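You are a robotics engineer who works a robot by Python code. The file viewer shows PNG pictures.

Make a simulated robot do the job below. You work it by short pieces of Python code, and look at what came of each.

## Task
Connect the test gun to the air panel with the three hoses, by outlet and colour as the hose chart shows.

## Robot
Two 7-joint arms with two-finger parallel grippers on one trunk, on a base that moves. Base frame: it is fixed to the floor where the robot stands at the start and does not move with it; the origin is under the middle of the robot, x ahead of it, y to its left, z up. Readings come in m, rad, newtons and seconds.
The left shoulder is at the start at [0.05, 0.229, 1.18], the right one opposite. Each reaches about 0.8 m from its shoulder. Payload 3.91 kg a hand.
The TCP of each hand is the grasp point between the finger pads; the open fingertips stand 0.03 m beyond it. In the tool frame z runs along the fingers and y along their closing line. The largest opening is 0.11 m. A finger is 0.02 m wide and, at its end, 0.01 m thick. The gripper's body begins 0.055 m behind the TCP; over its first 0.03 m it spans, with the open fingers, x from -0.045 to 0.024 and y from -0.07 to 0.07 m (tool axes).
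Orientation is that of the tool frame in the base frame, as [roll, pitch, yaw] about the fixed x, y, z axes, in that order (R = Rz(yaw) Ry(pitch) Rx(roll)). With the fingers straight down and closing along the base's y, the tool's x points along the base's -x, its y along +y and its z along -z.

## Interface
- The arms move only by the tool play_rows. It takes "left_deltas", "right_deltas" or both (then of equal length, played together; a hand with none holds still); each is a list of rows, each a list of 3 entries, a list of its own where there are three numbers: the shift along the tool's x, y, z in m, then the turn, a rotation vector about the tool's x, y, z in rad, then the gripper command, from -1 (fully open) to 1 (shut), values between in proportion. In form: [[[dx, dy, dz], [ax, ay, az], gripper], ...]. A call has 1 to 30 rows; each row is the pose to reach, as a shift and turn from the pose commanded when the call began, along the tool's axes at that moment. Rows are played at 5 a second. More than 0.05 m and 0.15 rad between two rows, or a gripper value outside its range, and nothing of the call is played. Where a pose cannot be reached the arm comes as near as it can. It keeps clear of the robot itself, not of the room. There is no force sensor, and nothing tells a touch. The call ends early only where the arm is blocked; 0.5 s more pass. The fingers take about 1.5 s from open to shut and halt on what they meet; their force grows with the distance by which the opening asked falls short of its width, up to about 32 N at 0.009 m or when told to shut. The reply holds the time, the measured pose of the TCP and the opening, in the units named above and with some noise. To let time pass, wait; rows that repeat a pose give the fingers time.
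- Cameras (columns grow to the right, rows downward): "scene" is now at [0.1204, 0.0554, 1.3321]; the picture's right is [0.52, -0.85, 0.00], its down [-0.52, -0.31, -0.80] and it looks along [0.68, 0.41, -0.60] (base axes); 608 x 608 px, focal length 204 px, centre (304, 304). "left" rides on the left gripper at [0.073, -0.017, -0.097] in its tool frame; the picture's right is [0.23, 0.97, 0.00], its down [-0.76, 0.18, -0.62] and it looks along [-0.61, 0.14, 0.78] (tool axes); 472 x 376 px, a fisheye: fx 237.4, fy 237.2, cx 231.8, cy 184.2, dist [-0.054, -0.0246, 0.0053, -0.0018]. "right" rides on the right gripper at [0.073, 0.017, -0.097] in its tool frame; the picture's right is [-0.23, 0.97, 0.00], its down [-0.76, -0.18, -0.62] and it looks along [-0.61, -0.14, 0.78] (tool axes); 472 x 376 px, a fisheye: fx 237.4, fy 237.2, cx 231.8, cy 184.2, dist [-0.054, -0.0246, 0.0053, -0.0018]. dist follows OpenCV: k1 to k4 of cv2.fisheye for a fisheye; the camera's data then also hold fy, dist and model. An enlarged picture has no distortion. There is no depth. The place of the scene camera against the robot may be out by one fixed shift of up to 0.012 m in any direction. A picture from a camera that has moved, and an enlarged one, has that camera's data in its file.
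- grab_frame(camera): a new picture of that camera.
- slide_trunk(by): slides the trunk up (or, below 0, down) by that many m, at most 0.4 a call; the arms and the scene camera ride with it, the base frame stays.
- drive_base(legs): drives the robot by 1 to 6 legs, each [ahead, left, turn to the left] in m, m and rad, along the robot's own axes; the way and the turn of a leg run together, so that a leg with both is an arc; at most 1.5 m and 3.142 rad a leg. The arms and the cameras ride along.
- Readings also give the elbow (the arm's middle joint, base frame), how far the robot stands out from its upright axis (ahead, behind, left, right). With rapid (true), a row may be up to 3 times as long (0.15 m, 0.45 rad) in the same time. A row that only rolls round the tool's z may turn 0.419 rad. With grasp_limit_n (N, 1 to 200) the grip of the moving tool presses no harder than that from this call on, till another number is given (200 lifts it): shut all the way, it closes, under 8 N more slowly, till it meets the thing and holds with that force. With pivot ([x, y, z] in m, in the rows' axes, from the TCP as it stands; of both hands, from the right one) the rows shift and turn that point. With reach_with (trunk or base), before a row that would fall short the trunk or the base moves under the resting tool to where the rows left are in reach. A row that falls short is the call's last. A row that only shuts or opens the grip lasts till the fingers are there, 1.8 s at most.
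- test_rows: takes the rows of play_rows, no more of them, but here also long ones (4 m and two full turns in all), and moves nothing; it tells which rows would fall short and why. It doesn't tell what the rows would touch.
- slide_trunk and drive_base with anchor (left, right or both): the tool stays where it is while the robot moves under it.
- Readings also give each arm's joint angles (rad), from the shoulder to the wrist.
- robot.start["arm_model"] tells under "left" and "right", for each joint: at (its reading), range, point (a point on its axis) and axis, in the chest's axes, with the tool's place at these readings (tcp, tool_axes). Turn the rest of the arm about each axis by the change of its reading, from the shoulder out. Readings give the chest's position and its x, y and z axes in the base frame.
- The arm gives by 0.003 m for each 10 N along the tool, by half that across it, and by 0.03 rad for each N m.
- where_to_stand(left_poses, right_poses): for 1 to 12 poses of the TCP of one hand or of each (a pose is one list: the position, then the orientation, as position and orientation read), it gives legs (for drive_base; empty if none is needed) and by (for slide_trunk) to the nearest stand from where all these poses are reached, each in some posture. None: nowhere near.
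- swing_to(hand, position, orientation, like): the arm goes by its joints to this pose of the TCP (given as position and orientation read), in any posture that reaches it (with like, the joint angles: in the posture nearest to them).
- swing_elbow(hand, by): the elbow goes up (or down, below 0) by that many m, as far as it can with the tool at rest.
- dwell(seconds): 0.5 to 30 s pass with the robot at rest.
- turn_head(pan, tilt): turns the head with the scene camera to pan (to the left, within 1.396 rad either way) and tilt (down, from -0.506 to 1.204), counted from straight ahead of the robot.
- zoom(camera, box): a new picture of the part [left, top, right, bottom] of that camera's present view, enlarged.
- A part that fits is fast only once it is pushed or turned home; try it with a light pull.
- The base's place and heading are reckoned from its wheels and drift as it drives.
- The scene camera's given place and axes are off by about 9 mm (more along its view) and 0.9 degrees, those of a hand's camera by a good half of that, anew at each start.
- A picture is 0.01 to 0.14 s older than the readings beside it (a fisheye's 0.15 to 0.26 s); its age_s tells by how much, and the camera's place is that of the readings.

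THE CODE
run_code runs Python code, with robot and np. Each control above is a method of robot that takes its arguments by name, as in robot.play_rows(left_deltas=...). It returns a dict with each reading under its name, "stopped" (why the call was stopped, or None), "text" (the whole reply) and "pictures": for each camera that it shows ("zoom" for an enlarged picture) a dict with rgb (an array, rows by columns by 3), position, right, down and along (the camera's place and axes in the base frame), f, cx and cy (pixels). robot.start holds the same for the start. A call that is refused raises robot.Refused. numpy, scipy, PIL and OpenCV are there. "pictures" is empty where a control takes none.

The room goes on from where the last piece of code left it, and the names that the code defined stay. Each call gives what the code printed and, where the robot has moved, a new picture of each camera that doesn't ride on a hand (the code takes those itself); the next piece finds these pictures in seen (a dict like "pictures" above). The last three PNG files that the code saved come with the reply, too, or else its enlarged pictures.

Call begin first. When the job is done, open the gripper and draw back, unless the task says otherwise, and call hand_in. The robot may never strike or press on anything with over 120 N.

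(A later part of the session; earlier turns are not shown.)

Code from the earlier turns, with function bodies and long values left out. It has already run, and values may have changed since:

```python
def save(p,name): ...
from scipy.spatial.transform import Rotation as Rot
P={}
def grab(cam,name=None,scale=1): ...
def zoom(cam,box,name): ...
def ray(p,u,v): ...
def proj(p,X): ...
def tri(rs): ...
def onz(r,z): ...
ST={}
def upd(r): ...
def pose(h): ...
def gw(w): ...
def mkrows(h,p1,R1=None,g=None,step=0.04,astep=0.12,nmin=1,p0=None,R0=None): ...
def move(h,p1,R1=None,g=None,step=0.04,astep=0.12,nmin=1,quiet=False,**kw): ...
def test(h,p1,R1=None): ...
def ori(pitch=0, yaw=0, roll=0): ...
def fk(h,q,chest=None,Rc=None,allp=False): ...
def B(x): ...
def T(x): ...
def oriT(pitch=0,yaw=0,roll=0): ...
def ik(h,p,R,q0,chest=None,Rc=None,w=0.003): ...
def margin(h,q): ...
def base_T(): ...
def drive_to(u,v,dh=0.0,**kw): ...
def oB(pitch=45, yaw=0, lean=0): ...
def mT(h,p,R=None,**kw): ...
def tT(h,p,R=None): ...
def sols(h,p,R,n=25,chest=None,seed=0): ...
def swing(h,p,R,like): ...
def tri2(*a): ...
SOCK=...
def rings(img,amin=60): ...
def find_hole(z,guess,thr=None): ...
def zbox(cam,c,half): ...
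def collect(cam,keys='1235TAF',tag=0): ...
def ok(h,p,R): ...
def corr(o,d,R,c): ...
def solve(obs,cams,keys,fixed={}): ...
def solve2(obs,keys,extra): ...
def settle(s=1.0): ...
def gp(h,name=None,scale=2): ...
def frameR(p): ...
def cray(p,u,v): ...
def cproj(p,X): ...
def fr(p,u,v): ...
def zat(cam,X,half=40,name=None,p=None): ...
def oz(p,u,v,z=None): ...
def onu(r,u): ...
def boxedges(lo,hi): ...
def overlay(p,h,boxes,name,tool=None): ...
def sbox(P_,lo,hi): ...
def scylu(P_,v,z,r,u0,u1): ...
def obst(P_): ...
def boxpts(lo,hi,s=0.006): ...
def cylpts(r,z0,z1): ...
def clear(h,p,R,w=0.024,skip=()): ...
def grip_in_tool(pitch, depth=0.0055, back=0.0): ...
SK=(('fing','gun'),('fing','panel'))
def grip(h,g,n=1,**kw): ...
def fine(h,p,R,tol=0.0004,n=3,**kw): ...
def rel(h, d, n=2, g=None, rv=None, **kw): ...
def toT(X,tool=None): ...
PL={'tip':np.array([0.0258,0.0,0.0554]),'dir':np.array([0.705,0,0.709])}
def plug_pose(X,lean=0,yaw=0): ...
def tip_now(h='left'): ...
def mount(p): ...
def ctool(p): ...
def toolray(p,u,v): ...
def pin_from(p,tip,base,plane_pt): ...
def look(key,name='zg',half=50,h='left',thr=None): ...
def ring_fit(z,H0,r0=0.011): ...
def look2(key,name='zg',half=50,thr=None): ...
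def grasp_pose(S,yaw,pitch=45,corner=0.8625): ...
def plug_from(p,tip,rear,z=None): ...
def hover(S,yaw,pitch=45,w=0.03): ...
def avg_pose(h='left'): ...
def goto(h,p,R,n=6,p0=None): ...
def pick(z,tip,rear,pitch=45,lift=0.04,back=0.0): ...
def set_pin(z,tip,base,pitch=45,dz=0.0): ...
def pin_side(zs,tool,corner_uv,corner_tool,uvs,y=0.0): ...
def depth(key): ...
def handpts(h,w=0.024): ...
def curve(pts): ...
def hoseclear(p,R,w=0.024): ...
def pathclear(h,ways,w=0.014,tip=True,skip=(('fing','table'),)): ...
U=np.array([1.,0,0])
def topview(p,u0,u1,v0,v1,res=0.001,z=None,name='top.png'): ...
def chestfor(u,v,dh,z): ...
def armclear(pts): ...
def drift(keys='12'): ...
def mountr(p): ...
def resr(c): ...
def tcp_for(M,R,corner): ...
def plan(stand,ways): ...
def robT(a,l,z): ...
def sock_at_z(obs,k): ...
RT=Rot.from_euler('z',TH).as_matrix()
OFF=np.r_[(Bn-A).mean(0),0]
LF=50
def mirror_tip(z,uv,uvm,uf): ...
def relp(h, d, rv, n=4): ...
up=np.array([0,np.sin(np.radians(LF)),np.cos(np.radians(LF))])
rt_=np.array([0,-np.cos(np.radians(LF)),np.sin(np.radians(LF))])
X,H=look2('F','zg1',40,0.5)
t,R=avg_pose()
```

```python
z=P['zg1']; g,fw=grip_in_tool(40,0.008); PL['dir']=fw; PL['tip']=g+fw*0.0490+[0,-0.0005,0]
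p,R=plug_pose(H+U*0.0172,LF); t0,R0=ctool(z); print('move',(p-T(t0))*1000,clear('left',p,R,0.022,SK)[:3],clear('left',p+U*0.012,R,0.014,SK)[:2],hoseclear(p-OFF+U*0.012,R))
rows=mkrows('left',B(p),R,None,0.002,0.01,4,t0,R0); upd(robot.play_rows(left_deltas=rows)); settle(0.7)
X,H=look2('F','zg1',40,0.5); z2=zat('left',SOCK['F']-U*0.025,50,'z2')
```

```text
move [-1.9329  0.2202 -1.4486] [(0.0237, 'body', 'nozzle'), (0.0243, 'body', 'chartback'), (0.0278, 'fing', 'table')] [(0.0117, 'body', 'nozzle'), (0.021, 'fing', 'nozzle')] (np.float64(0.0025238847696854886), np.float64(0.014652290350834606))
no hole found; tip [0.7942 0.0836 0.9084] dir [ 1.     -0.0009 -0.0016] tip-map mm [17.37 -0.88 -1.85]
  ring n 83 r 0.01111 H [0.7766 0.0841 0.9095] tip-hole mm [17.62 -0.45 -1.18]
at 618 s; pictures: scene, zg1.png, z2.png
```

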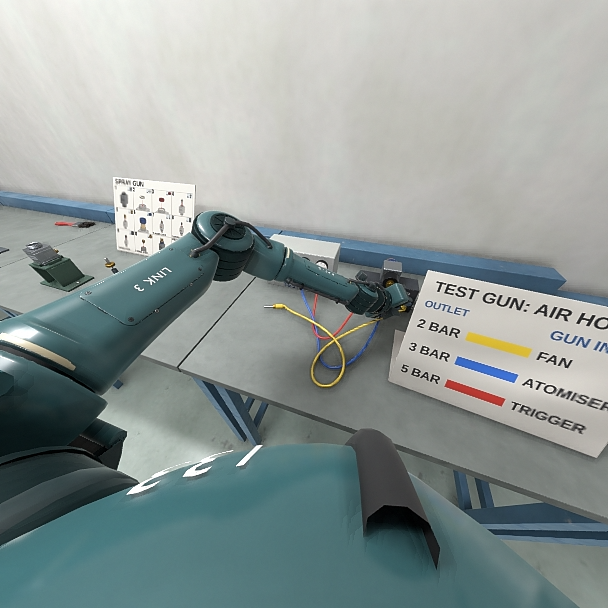

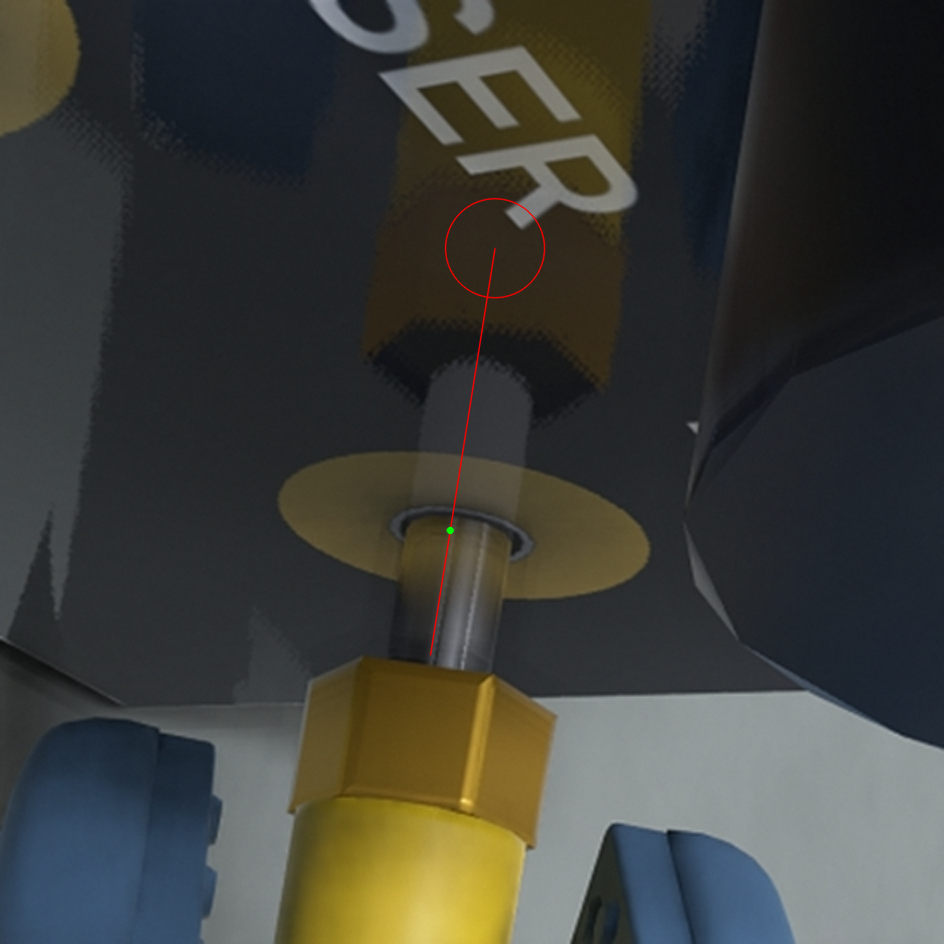

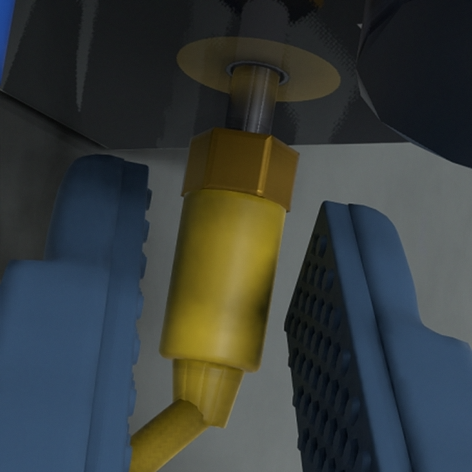

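```python
rel('left',rt_*0.0006,2); grip('left',1.0); settle(0.5); depth('F')
rel('left',U*0.006-up*0.0004,4); settle(0.5); depth('F')
rel('left',U*0.004-up*0.0003,4); settle(0.5); depth('F'); look2('F','zg1',40,0.5)
rel('left',U*0.004,4); settle(0.5); depth('F'); look2('F','zg2',40,0.5)
```

```text
left width 0.0126
depth mm 18.4 lat [-2.  -0.4] dir [ 1.     -0.0018 -0.0022] w 0.0126
depth mm 18.1 lat [-2.  -0.9] dir [ 1.     -0.0057 -0.0047] w 0.0126
depth mm 21.0 lat [-1.7 -1.1] dir [ 1.     -0.0038 -0.006 ] w 0.0126
no hole found; tip [0.7973 0.0827 0.9088] dir [ 1.     -0.0026 -0.0069] tip-map mm [20.43 -1.82 -1.39]
  ring n 81 r 0.01116 H [0.7764 0.0839 0.9092] tip-hole mm [20.87 -1.18 -0.41]
depth mm 26.7 lat [-0.9 -0.7] dir [ 1.     -0.0055 -0.0054] w 0.0126
no hole found; tip [0.8023 0.0833 0.91  ] dir [ 1.     -0.0036 -0.0062] tip-map mm [25.43 -1.23 -0.21]
  ring n 57 r 0.01114 H [0.7766 0.0851 0.9109] tip-hole mm [25.72 -1.85 -0.96]
at 625 s; pictures: scene, zg1.png, zg2.png
```

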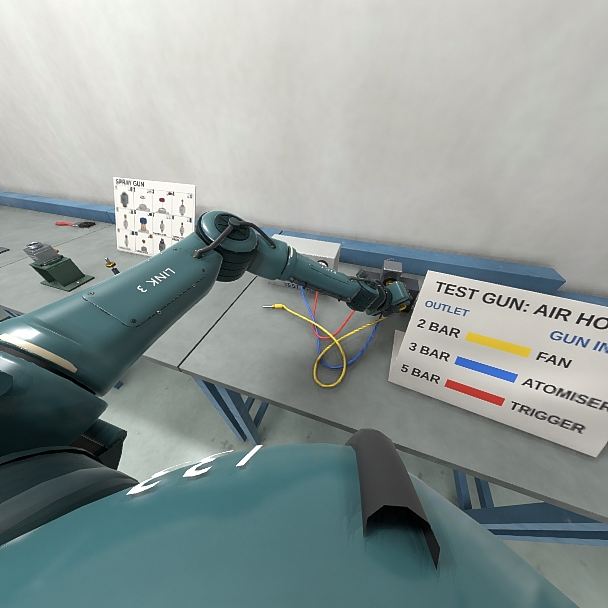

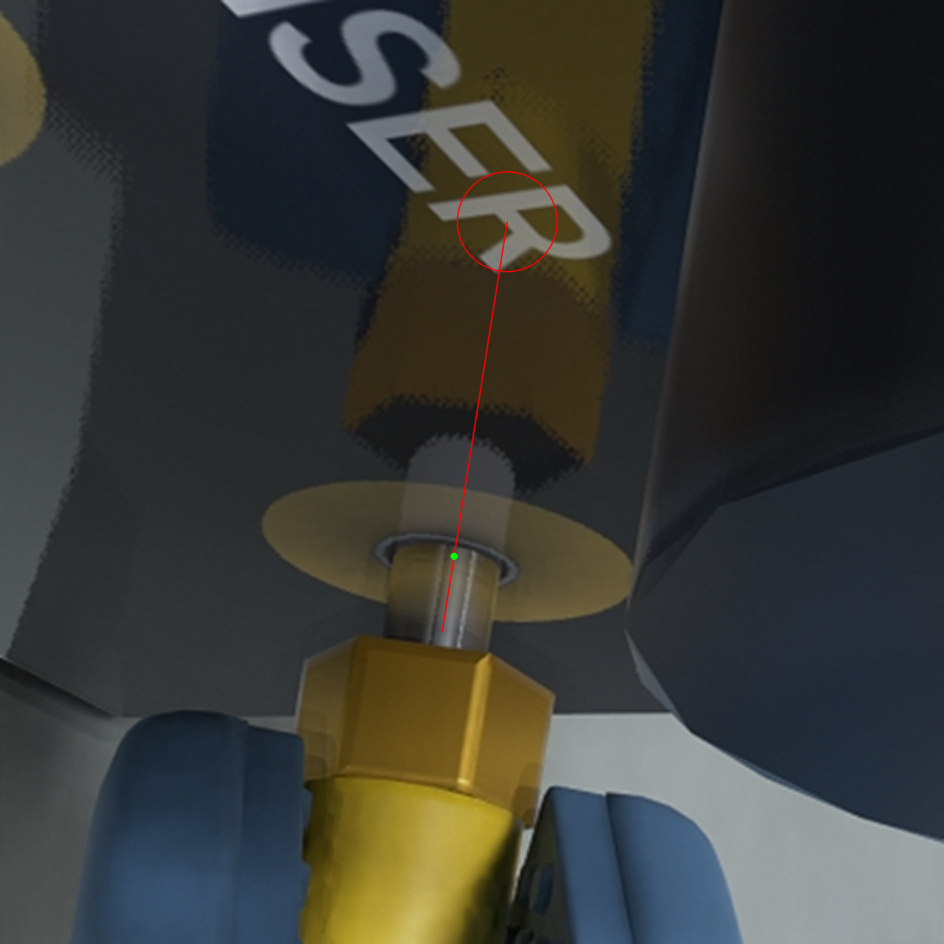

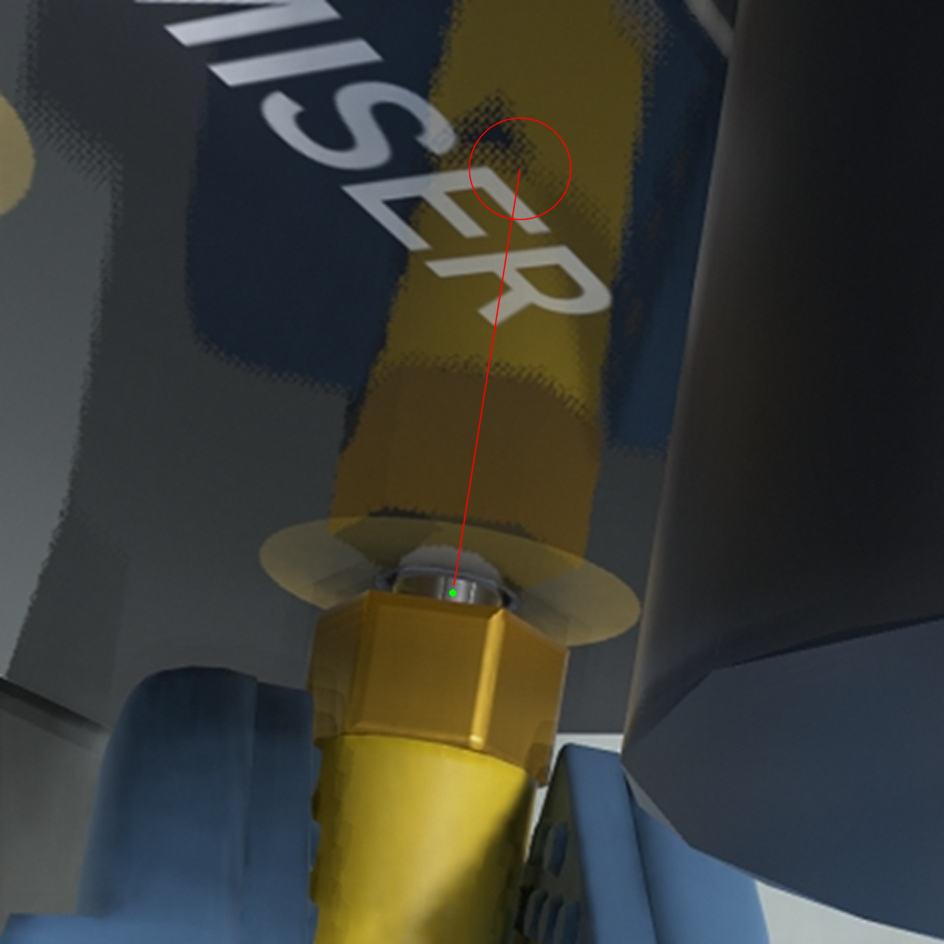

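```python
rel('left',U*0.003,3); settle(0.5); depth('F'); look2('F','zg1',40,0.5)
rel('left',U*0.003,3); settle(0.5); depth('F'); look2('F','zg2',40,0.5)
t,R=avg_pose(); print(clear('left',T(t),R,0.014,SK)[:3])
```

```text
depth mm 27.9 lat [-2.3 -0.9] dir [ 0.9999 -0.0074 -0.0115] w 0.0126
no hole found; tip [0.8047 0.0829 0.9092] dir [ 0.9999 -0.0075 -0.0117] tip-map mm [27.87 -1.65 -0.98]
  ring n 37 r 0.01124 H [0.7763 0.0859 0.9108] tip-hole mm [28.49 -2.99 -1.56]
depth mm 28.3 lat [-2.1 -0.5] dir [ 0.9999 -0.0094 -0.0102] w 0.0126
no hole found; tip [0.8054 0.0833 0.91  ] dir [ 0.9999 -0.0087 -0.01  ] tip-map mm [28.51 -1.21 -0.21]
  ring n 39 r 0.01092 H [0.7774 0.084  0.9102] tip-hole mm [27.99 -0.64 -0.24]
[(0.0121, 'body', 'nozzle'), (0.0208, 'fing', 'nozzle'), (0.0255, 'body', 'chartback')]
at 627 s; pictures: scene, zg1.png, zg2.png
```

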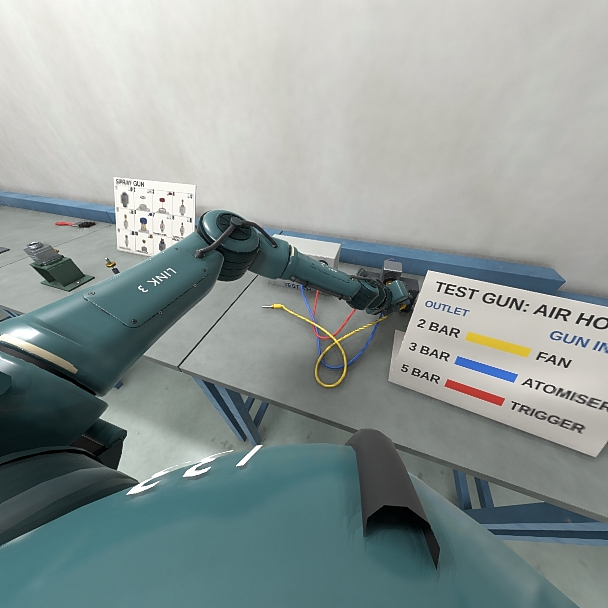

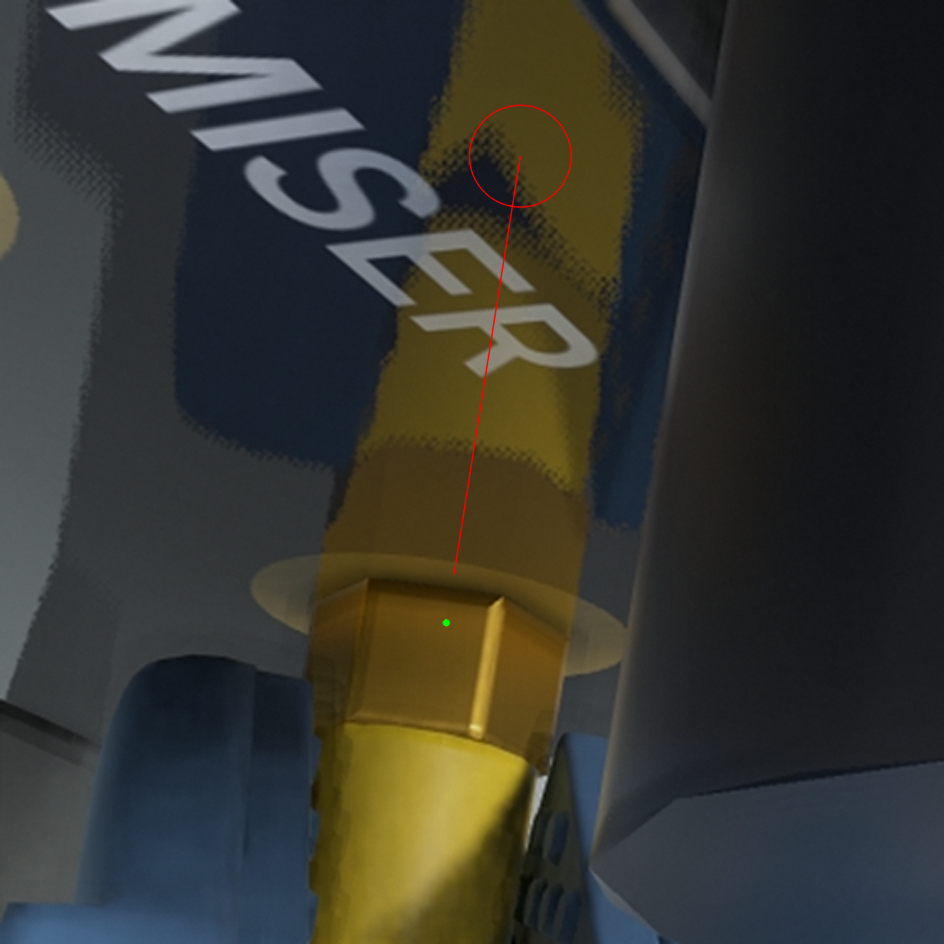

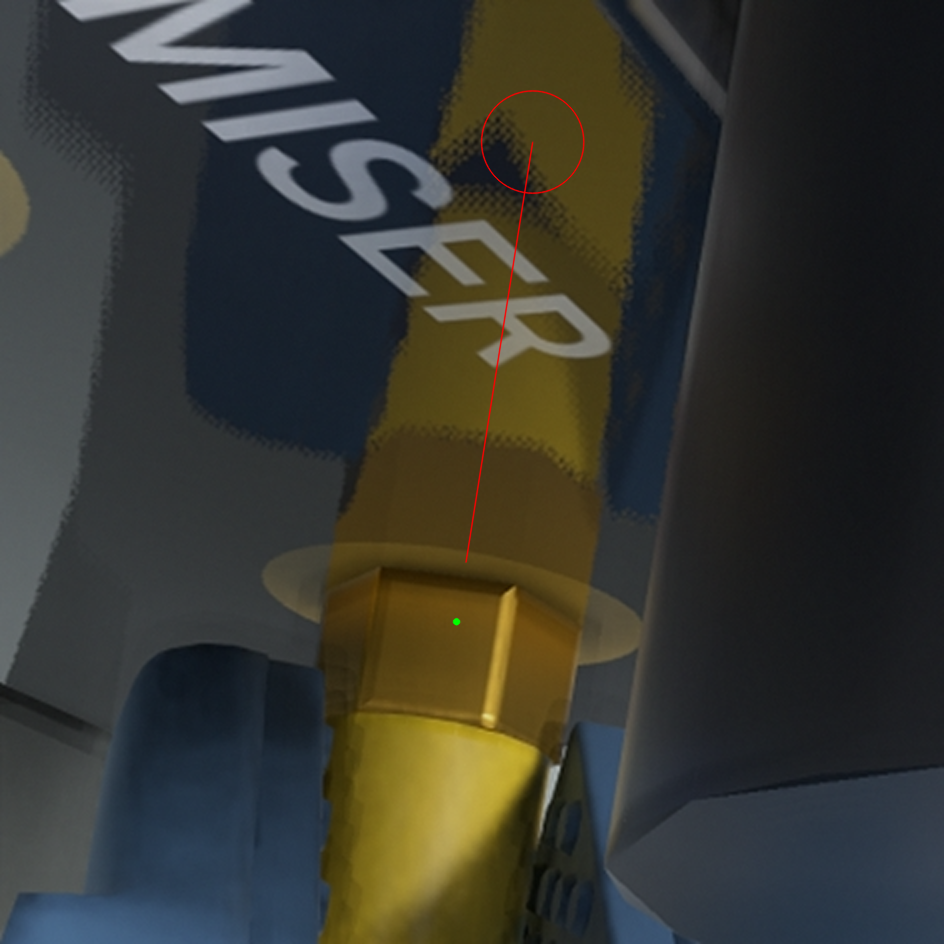

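```python
rel('left',-U*0.009+up*0.0006,4); settle(0.5); depth('F')
rel('left',-U*0.002,2); settle(0.5); depth('F')
rel('left',U*0.0015,2); grip('left',gw(0.024)); settle(0.5); depth('F'); look2('F','zg1',40,0.5)
t,R=pose('left'); p=T(t)
ways=[(p-U*0.022+up*0.016,R),(p-U*0.045+up*0.035+[0,0,0.01],R),(np.array([0.66,0.18,0.99]),oB(40,-22,38)),(np.array([0.64,0.25,1.04]),oB(40,-40,20))]
if pathclear('left',ways,0.024,False,SK)>0.008:
    for p,R in ways:
        if not ok('left',p,R): break
        mT('left',p,R,step=0.008,astep=0.04)
    settle(); zs=zat('scene',[0.60,0.30,0.88],85,'zs')
```

```text
depth mm 27.7 lat [-2.1 -1. ] dir [ 1.     -0.0022 -0.0047] w 0.0129
depth mm 28.4 lat [-2.1 -0.6] dir [ 1.     -0.0023 -0.0011] w 0.0129
left width 0.0238
depth mm 29.2 lat [-1.5  0.5] dir [ 1.     -0.0018 -0.0002] w 0.0238
no hole found; tip [0.8059 0.082  0.911 ] dir [ 1.     -0.0023 -0.0002] tip-map mm [29.01 -2.5   0.77]
  ring n 47 r 0.01057 H [0.7787 0.0804 0.9083] tip-hole mm [27.15  1.58  2.64]
{'nozzle': (12, 'body'), 'chartback': (26, 'body'), 'table': (28, 'fing'), 'gun': (35, 'cam'), 'chart': (27, 'body'), 'panel': (68, 'cam'), 'rail': (226, 'fing')}
left T [0.7215 0.111  0.9351] err [-0.0009 -0.0015  0.0003] aerr 0.003 w 0.0238 elbowT [0.4803 0.4548 1.1733] q [1.625, 0.122, -2.135, 1.37, 0.246, -0.365, -0.342]
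left T [0.6987 0.1279 0.9548] err [-0.0007  0.0009 -0.0022] aerr 0.002 w 0.0238 elbowT [0.4731 0.4825 1.1966] q [1.689, 0.206, -2.129, 1.543, 0.251, -0.435, -0.34]
left T [0.6604 0.1799 0.9898] err [ 0.0004 -0.0001 -0.0002] aerr 0.006 w 0.0238 elbowT [0.4482 0.515  1.2815] q [1.998, 0.3, -2.368, 1.702, 0.251, -0.047, -0.494]
left T [0.641  0.2503 1.0399] err [ 0.001   0.0003 -0.0001] aerr 0.005 w 0.0238 elbowT [0.3968 0.529  1.3518] q [2.3, 0.353, -2.573, 1.785, 0.079, 0.248, -0.623]
at 641 s; pictures: scene, zg1.png, zs.png
```

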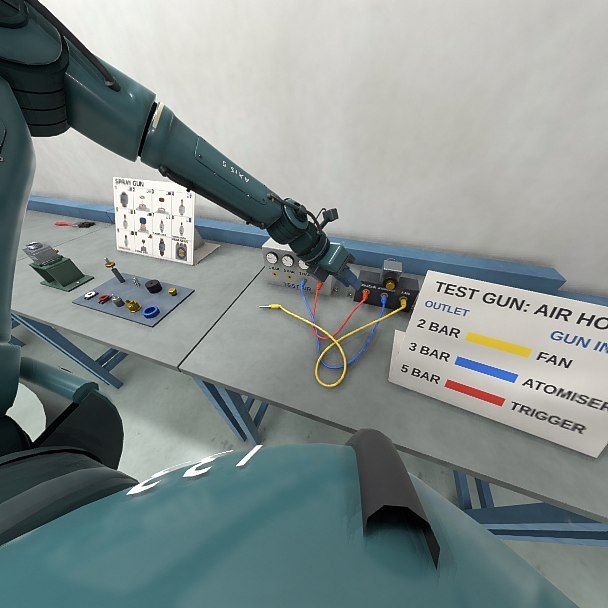

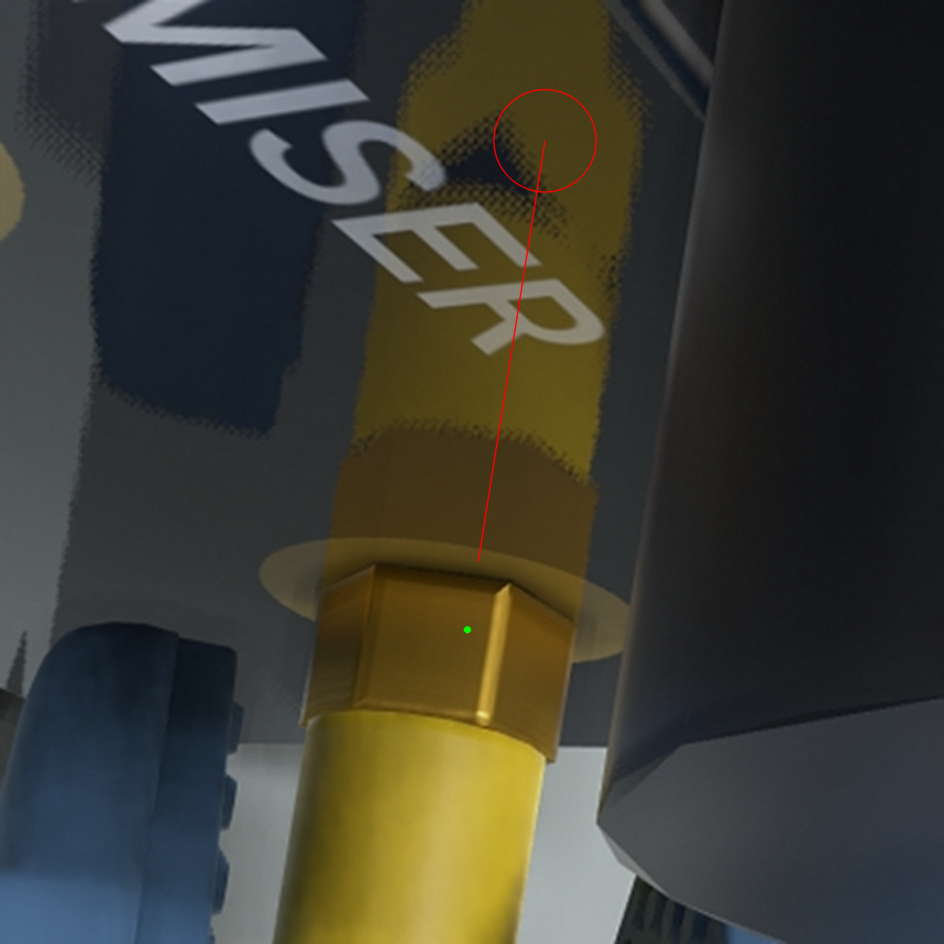

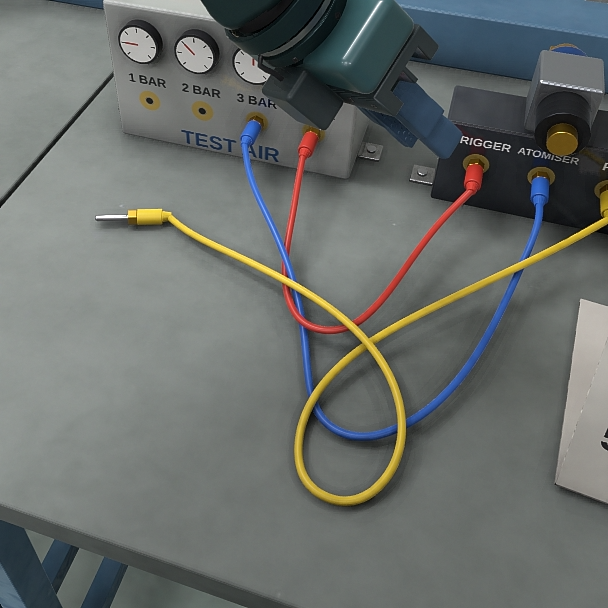

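```python
S,yaw=plug_from(zs,(95,218),(162,217))
pg,Rg=grasp_pose(S,yaw,40); print(clear('left',pg,Rg,0.028)[:4])
ss=sols('left',pg,Rg,24)
for m,q,e in ss[:12]: print('  %.2f'%m,q.round(2),e.round(2))
```

```text
tip [0.6475 0.5046 0.8685] rear [0.6676 0.4487 0.8685] len 0.0594 yaw 109.8 S [0.6639 0.4589 0.8685]
[(0.0015, 'fing', 'table'), (0.0059, 'wrist', 'panel'), (0.0137, 'body', 'panel'), (0.0528, 'body', 'table')]
  0.01 [ 1.29  0.26 -1.49  0.92  0.95 -2.   -0.64] [0.46 0.49 1.09]
  0.01 [ 1.29  0.26 -1.49  0.92  0.95 -2.   -0.63] [0.46 0.49 1.09]
  0.01 [ 1.29  0.26 -1.49  0.92 -2.19  2.    2.51] [0.46 0.49 1.09]
  0.01 [ 1.29  0.26 -1.49  0.92 -2.19  2.    2.51] [0.46 0.49 1.09]
  0.01 [ 0.9  -0.39  0.4   0.92 -1.26 -1.87 -1.46] [0.41 0.32 1.01]
  0.01 [ 1.71  0.06 -2.56  0.92 -1.19  1.53  2.56] [0.48 0.44 1.2 ]
  0.01 [ 0.9  -0.39  0.4   0.92  1.88  1.87  1.68] [0.41 0.32 1.01]
  0.01 [ 1.29  0.26 -1.49  0.92  0.95 -2.   -0.64] [0.46 0.49 1.09]
  0.01 [ 0.9  -0.39  0.4   0.92  1.88  1.87  1.68] [0.41 0.32 1.01]
  0.01 [ 0.87 -0.26  0.1   0.92 -0.95 -2.   -1.4 ] [0.41 0.36 0.99]
  0.01 [ 1.71  0.06 -2.56  0.92 -1.19  1.53  2.56] [0.48 0.44 1.2 ]
at 641 s; pictures: none, as the robot has not moved
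```

```python
for pitch in (20,24,28,32):
    pg,Rg=grasp_pose(S,yaw,pitch); g,fw=grip_in_tool(pitch,0.006); R=oB(pitch,0); pi=SOCK['2']+[-0.021,0,0]-RT.T@R@g
    print(pitch,'pick',clear('left',pg,Rg,0.028,(('fing','table'),))[:2],'insert',clear('left',pi,R,0.026)[:3])
    for q0 in ([1.7,0.1,-2.3,1.0,-1.4,1.5,2.5],[1.7,0.1,-2.3,1.0,1.7,-1.5,-0.6]):
        q,e=ik('left',B(pg),Rg,np.array(q0)); q2=q
        for y,P_ in [(80,[0.62,0.5,1.0]),(50,[0.62,0.5,1.0]),(20,[0.65,0.47,1.0])]:
            q2,e2=ik('left',B(P_),oB(pitch,y),q2)
        q2,e2=ik('left',B(pi),R,q2)
        print('    ',q.round(2),'%.4f m %.2f'%(e,margin('left',q).min()),'->',q2.round(2),'%.4f'%e2)
```

```text
20 pick [(0.0254, 'body', 'panel'), (0.0437, 'wrist', 'panel')] insert [(0.0094, 'fing', 'panel'), (0.0108, 'body', 'panel'), (0.0293, 'cam', 'panel')]
     [ 1.74  0.37 -2.26  1.18 -1.34  1.37  2.61] 0.0000 m 0.30 -> [ 1.77  0.58 -2.12  1.26 -1.5   0.93  0.68] 0.0001
     [ 1.73  0.38 -2.25  1.18  1.79 -1.38 -0.53] 0.0000 m 0.32 -> [ 1.76  0.58 -2.1   1.26  1.64 -0.94 -2.46] 0.0001
24 pick [(0.023, 'body', 'panel'), (0.037, 'wrist', 'panel')] insert [(0.0081, 'fing', 'panel'), (0.0154, 'body', 'panel'), (0.0318, 'cam', 'panel')]
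     [ 1.73  0.32 -2.28  1.14 -1.34  1.42  2.61] 0.0000 m 0.28 -> [ 1.8   0.59 -2.17  1.33 -1.57  0.84  0.77] 0.0001
     [ 1.72  0.33 -2.27  1.14  1.78 -1.43 -0.53] 0.0000 m 0.30 -> [ 1.79  0.6  -2.16  1.33  1.57 -0.85 -2.37] 0.0001
28 pick [(0.0205, 'body', 'panel'), (0.0295, 'wrist', 'panel')] insert [(0.0074, 'fing', 'panel'), (0.0204, 'body', 'panel'), (0.0357, 'cam', 'panel')]
     [ 1.72  0.28 -2.3   1.09 -1.35  1.46  2.61] 0.0000 m 0.26 -> [ 1.84  0.6  -2.24  1.4  -1.65  0.75  0.88] 0.0001
     [ 1.71  0.28 -2.29  1.09  1.78 -1.47 -0.53] 0.0000 m 0.28 -> [ 1.83  0.61 -2.22  1.4   1.48 -0.76 -2.26] 0.0001
32 pick [(0.0181, 'body', 'panel'), (0.0219, 'wrist', 'panel')] insert [(0.007, 'fing', 'panel'), (0.0256, 'body', 'panel'), (0.0404, 'cam', 'panel')]
     [ 1.7   0.23 -2.32  1.04 -1.35  1.51  2.61] 0.0000 m 0.24 -> [ 1.88  0.6  -2.32  1.46 -1.76  0.67  1.02] 0.0001
     [ 1.69  0.23 -2.3   1.04  1.77 -1.52 -0.53] 0.0000 m 0.26 -> [ 1.87  0.61 -2.3   1.46  1.38 -0.68 -2.13] 0.0001
at 641 s; pictures: none, as the robot has not moved
```

```python
pg,Rg=grasp_pose(S,yaw,28)
ways=[(np.array([0.60,0.36,1.06]),oB(34,-40,0)),(np.array([0.62,0.46,1.05]),oB(28,0)),(np.array([0.64,0.48,1.03]),oB(28,55)),(pg+[-0.01,0,0.11],Rg)]
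if pathclear('left',ways,0.028,False)>0.02:
    for p,R in ways:
        if not ok('left',p,R): break
        mT('left',p,R,g=gw(0.028),step=0.02,astep=0.08)
        if T(ST['left_elbow'])[2]<1.24:
            r=upd(robot.swing_elbow(hand='left',by=0.05)); print('  elbow',T(ST['left_elbow']),ST['left_joint angles'])
    else:
        if ok('left',pg,Rg):
            mT('left',pg+[0,0,0.03],Rg,step=0.015); settle()
            d=np.array([np.cos(np.radians(yaw)),np.sin(np.radians(yaw)),0]); zg=zat('left',S+d*0.015,60,'zg'); zs=zat('scene',S+[0,-0.04,0.06],60,'zs')
```

```text
{'chart': (114, 'fing'), 'panel': (56, 'body'), 'nozzle': (120, 'fing'), 'gun': (124, 'fing'), 'chartback': (155, 'fing'), 'table': (181, 'body'), 'rail': (294, 'body')}
left T [0.5991 0.3605 1.0614] err [-0.0009  0.0005  0.0014] aerr 0.007 w 0.0277 elbowT [0.3274 0.6187 1.3598] q [2.492, 0.677, -2.569, 2.049, -1.223, 0.466, 0.29]
left T [0.6213 0.459  1.0471] err [ 0.0013 -0.001  -0.0029] aerr 0.007 w 0.0277 elbowT [0.33   0.67   1.2923] q [2.278, 0.913, -2.295, 1.991, -1.674, 1.005, 1.051]
left T [0.6388 0.4785 1.0303] err [-0.0012 -0.0015  0.0003] aerr 0.002 w 0.0277 elbowT [0.3882 0.6152 1.2873] q [2.094, 0.682, -2.187, 1.759, -1.686, 1.414, 1.948]
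left T [0.657  0.4513 1.0059] err [-0.0001  0.0011  0.0022] aerr 0.003 w 0.0277 elbowT [0.4486 0.5325 1.2501] q [1.89, 0.387, -2.138, 1.23, -1.377, 1.698, 2.615]
left T [0.6657 0.4505 0.9236] err [-0.0014  0.0003 -0.0001] aerr 0.003 w 0.0277 elbowT [0.4645 0.5183 1.2097] q [1.735, 0.326, -2.194, 1.133, -1.415, 1.562, 2.62]
at 653 s; pictures: scene, zg.png, zs.png
```

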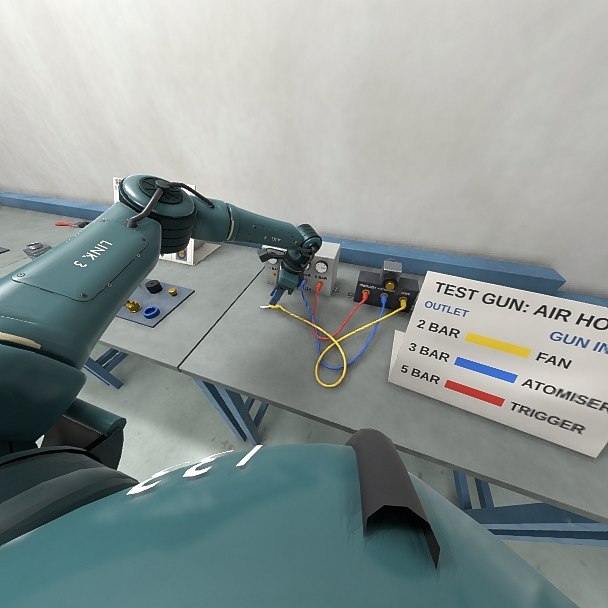

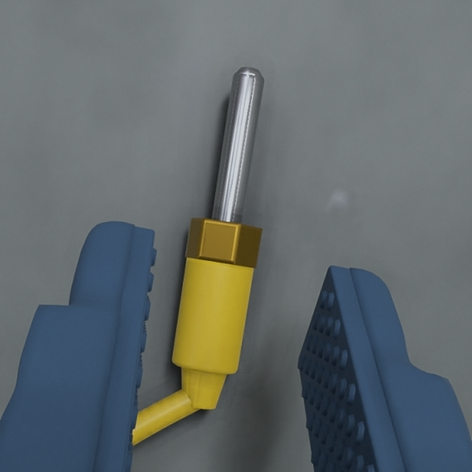

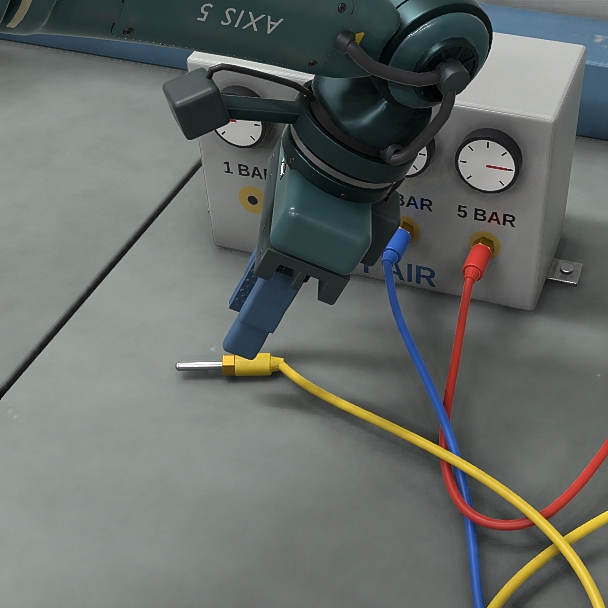

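```python
zg,zs=pick(zg,(250,67),(205,365),28,0.05,-0.001)
```

```text
tip [0.6432 0.5062 0.8685] rear [0.665  0.4512 0.8685] len 0.0591 yaw 111.6 S [0.6611 0.4611 0.8685]
goto err mm [ 1.01 -0.46 -1.1 ] aerr 0.0016
at grasp err mm [ 1.43  0.4  -0.57]
left width 0.0139
width 0.0139
at 661 s; pictures: scene, zg0.png, zg.png, zs.png
```

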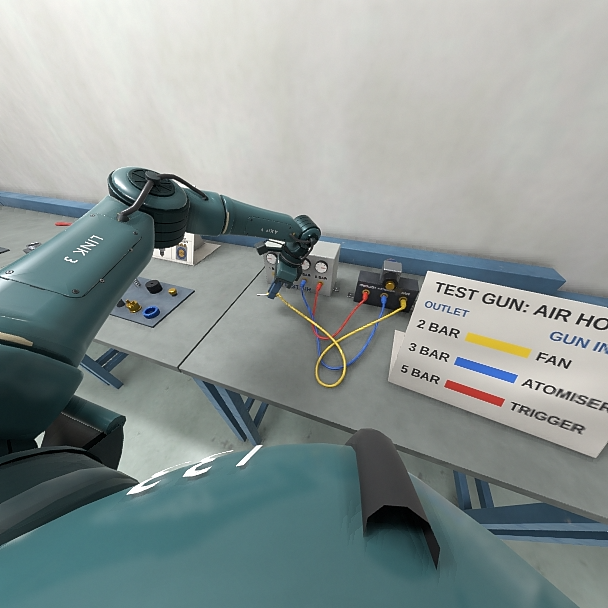

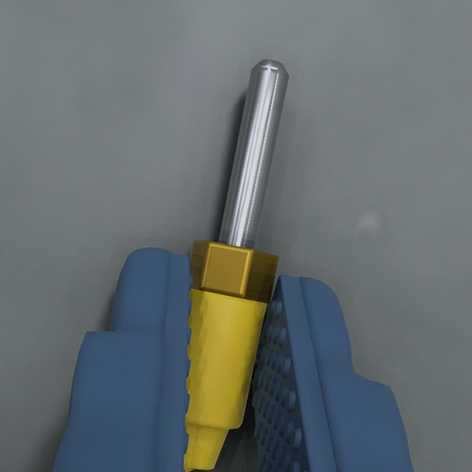

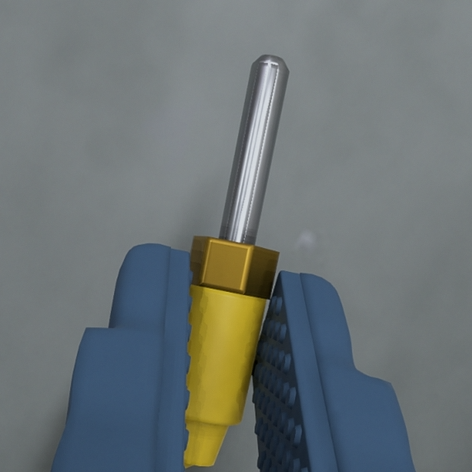

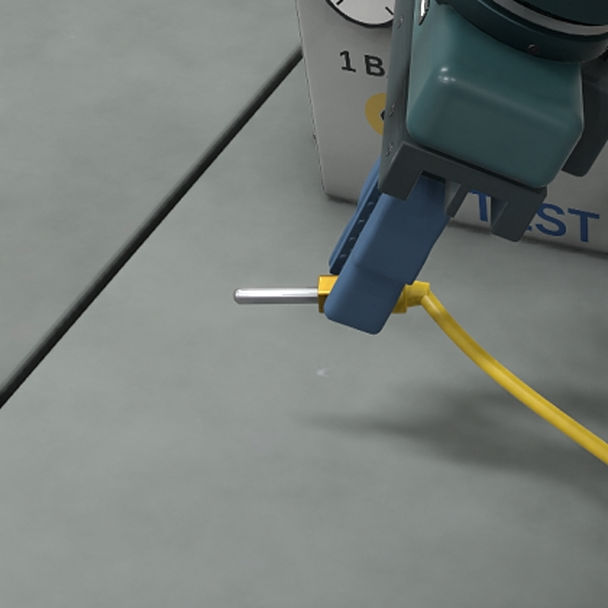

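```python
set_pin(zg,(269,74),(237,243),28,0.0004)
FB=SOCK['F']-U*0.04
def bootdist():
    X,d=tip_now(); return np.linalg.norm(X-d*0.065-FB)
for X,y in [([0.60,0.56,1.02],80),([0.60,0.60,1.14],45)]:
    p,R=plug_pose(X,0,y)
    if not ok('left',p,R): break
    mT('left',p,R,step=0.008,astep=0.05); print('span',bootdist())
settle(1.5); zo=zat('scene',[0.60,0.36,0.95],105,'zo')
```

```text
[array([ 0.0361, -0.0006,  0.0473]), array([ 0.0122, -0.0007,  0.0346])]
pin dir [0.8829 0.003  0.4695] finger corner behind tip centre 0.03114717130082164
left T [0.592  0.5069 1.0446] err [ 0.0008  0.0003 -0.0002] aerr 0.006 w 0.0139 elbowT [0.3733 0.6276 1.2934] q [2.147, 0.731, -2.206, 1.813, -1.576, 1.599, 2.323]
span 0.45087164874768254
left T [0.5621 0.5613 1.1652] err [-0.0001 -0.0001  0.0004] aerr 0.005 w 0.0139 elbowT [0.2756 0.6951 1.2918] q [2.477, 1.075, -2.121, 1.96, -1.59, 1.656, 1.51]
span 0.5539062421628431
at 671 s; pictures: scene, zo.png
```

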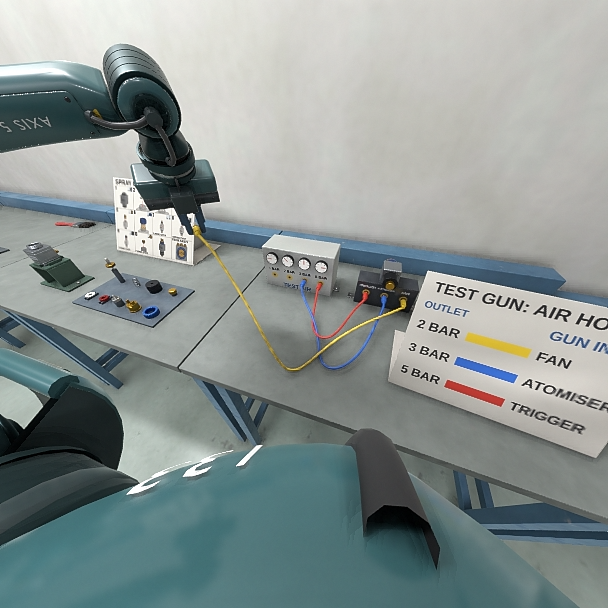

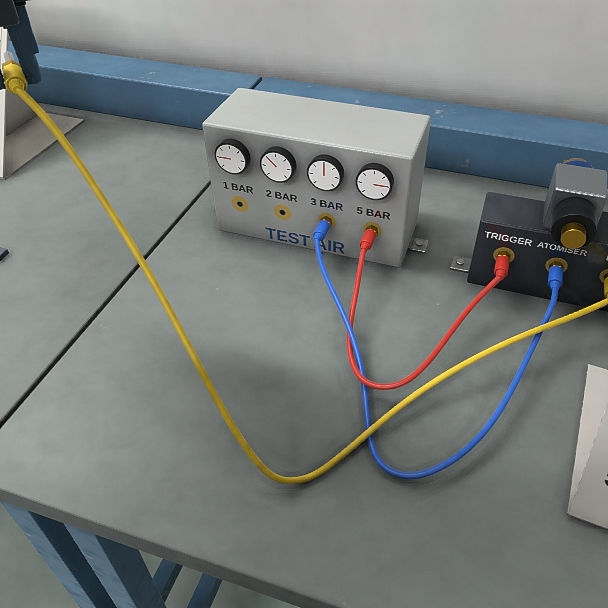

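```python
ways=[plug_pose([0.70,0.55,1.02],0,20),plug_pose([0.735,0.48,0.935],0,5),plug_pose(SOCK['2']+[-0.016,0,0],0)]
if pathclear('left',ways)>0.012:
    for p,R in ways:
        if not ok('left',p,R): break
        mT('left',p,R,step=0.008,astep=0.04)
    settle(); RR0=0.0111; X,H=look2('2'); zo=zat('scene',[0.60,0.36,0.90],95,'zo'); print(ST['left_gripper_width'])
```

```text
{'panel': (47, 'fing'), 'table': (112, 'body'), 'chart': (294, 'wrist'), 'gun': (190, 'body'), 'nozzle': (240, 'body'), 'rail': (268, 'fing'), 'chartback': (335, 'body'), 'tip': (16, 'tip')}
left T [0.648  0.5293 1.0449] err [-0.0014 -0.0016  0.0001] aerr 0.005 w 0.0139 elbowT [0.3264 0.6802 1.2589] q [2.112, 0.986, -2.138, 1.833, -1.775, 1.197, 1.203]
left T [0.6826 0.4761 0.9604] err [0.0014 0.0014 0.0006] aerr 0.005 w 0.0139 elbowT [0.3768 0.6514 1.2257] q [1.878, 0.846, -2.129, 1.723, -1.868, 0.939, 1.079]
left T [0.7072 0.4509 0.9342] err [ 0.0004  0.0002 -0.0008] aerr 0.004 w 0.0139 elbowT [0.4033 0.6295 1.213 ] q [1.789, 0.742, -2.108, 1.599, -1.85, 0.866, 0.997]
hole [0.7769 0.4508 0.9055] map [0.7769 0.4513 0.9102] tip [0.76   0.4506 0.9103] dir [ 1.     -0.0011 -0.0019] tip-hole mm [-16.83  -0.22   4.79]
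  ring n 90 r 0.01141 H [0.7754 0.4513 0.9103] tip-hole mm [-15.38  -0.72   0.02]
0.0139
at 681 s; pictures: scene, zg.png, zo.png
```

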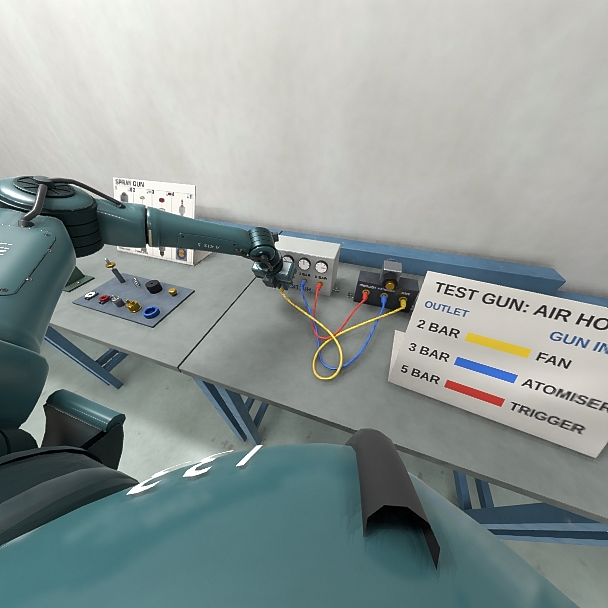

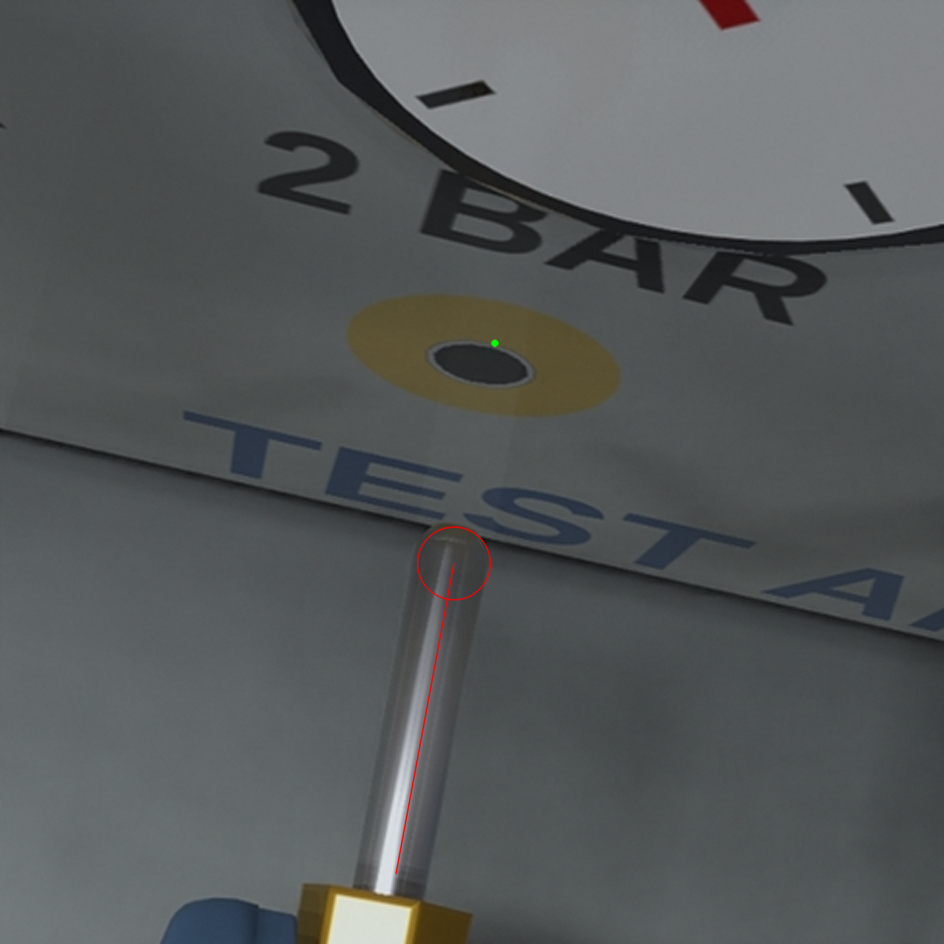

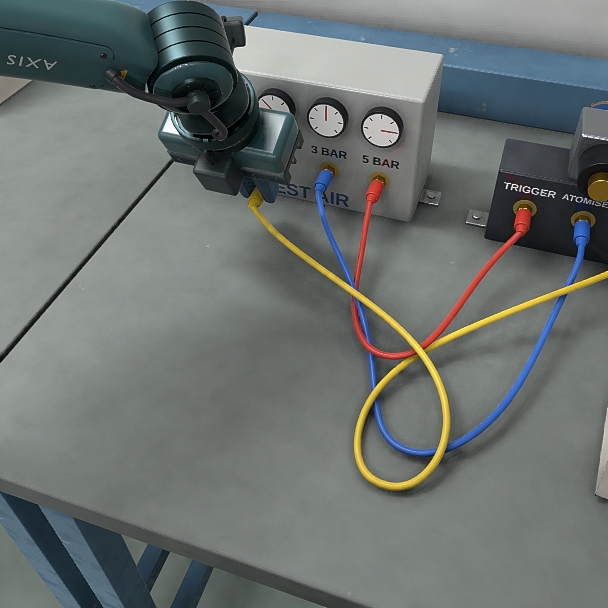

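```python
set_pin(P['zg'],(224.3,279.3),(195,445),28,0.0007)
rel('left',[0.009,0.0003,-0.0003],5); settle(0.7); X,H=look2('2','zg1')
if H is not None:
    e=X-H
    if abs(e[1])<0.0015 and abs(e[2])<0.0015:
        rel('left',[0.002,-e[1]*0.8,-e[2]*0.6],2); settle(0.6); X,H=look2('2','zg2',40)
```

```text
[array([ 0.0364, -0.001 ,  0.0471]), array([ 0.0128, -0.0008,  0.0346])]
pin dir [ 0.8829 -0.0094  0.4695] finger corner behind tip centre 0.03128090246443843
hole [0.7769 0.4501 0.9038] map [0.7769 0.4513 0.9102] tip [0.7686 0.4512 0.9102] dir [ 1.      0.0002 -0.0008] tip-hole mm [-8.3   1.13  6.46]
  ring n 90 r 0.01143 H [0.7756 0.4506 0.9091] tip-hole mm [-7.    0.59  1.16]
no hole found; tip [0.771  0.4526 0.9108] dir [ 1.     -0.0024 -0.0004] tip-map mm [-5.9   1.28  0.57]
  ring n 83 r 0.01134 H [0.776  0.4523 0.9109] tip-hole mm [-5.    0.33 -0.16]
at 684 s; pictures: scene, zg1.png, zg2.png
```

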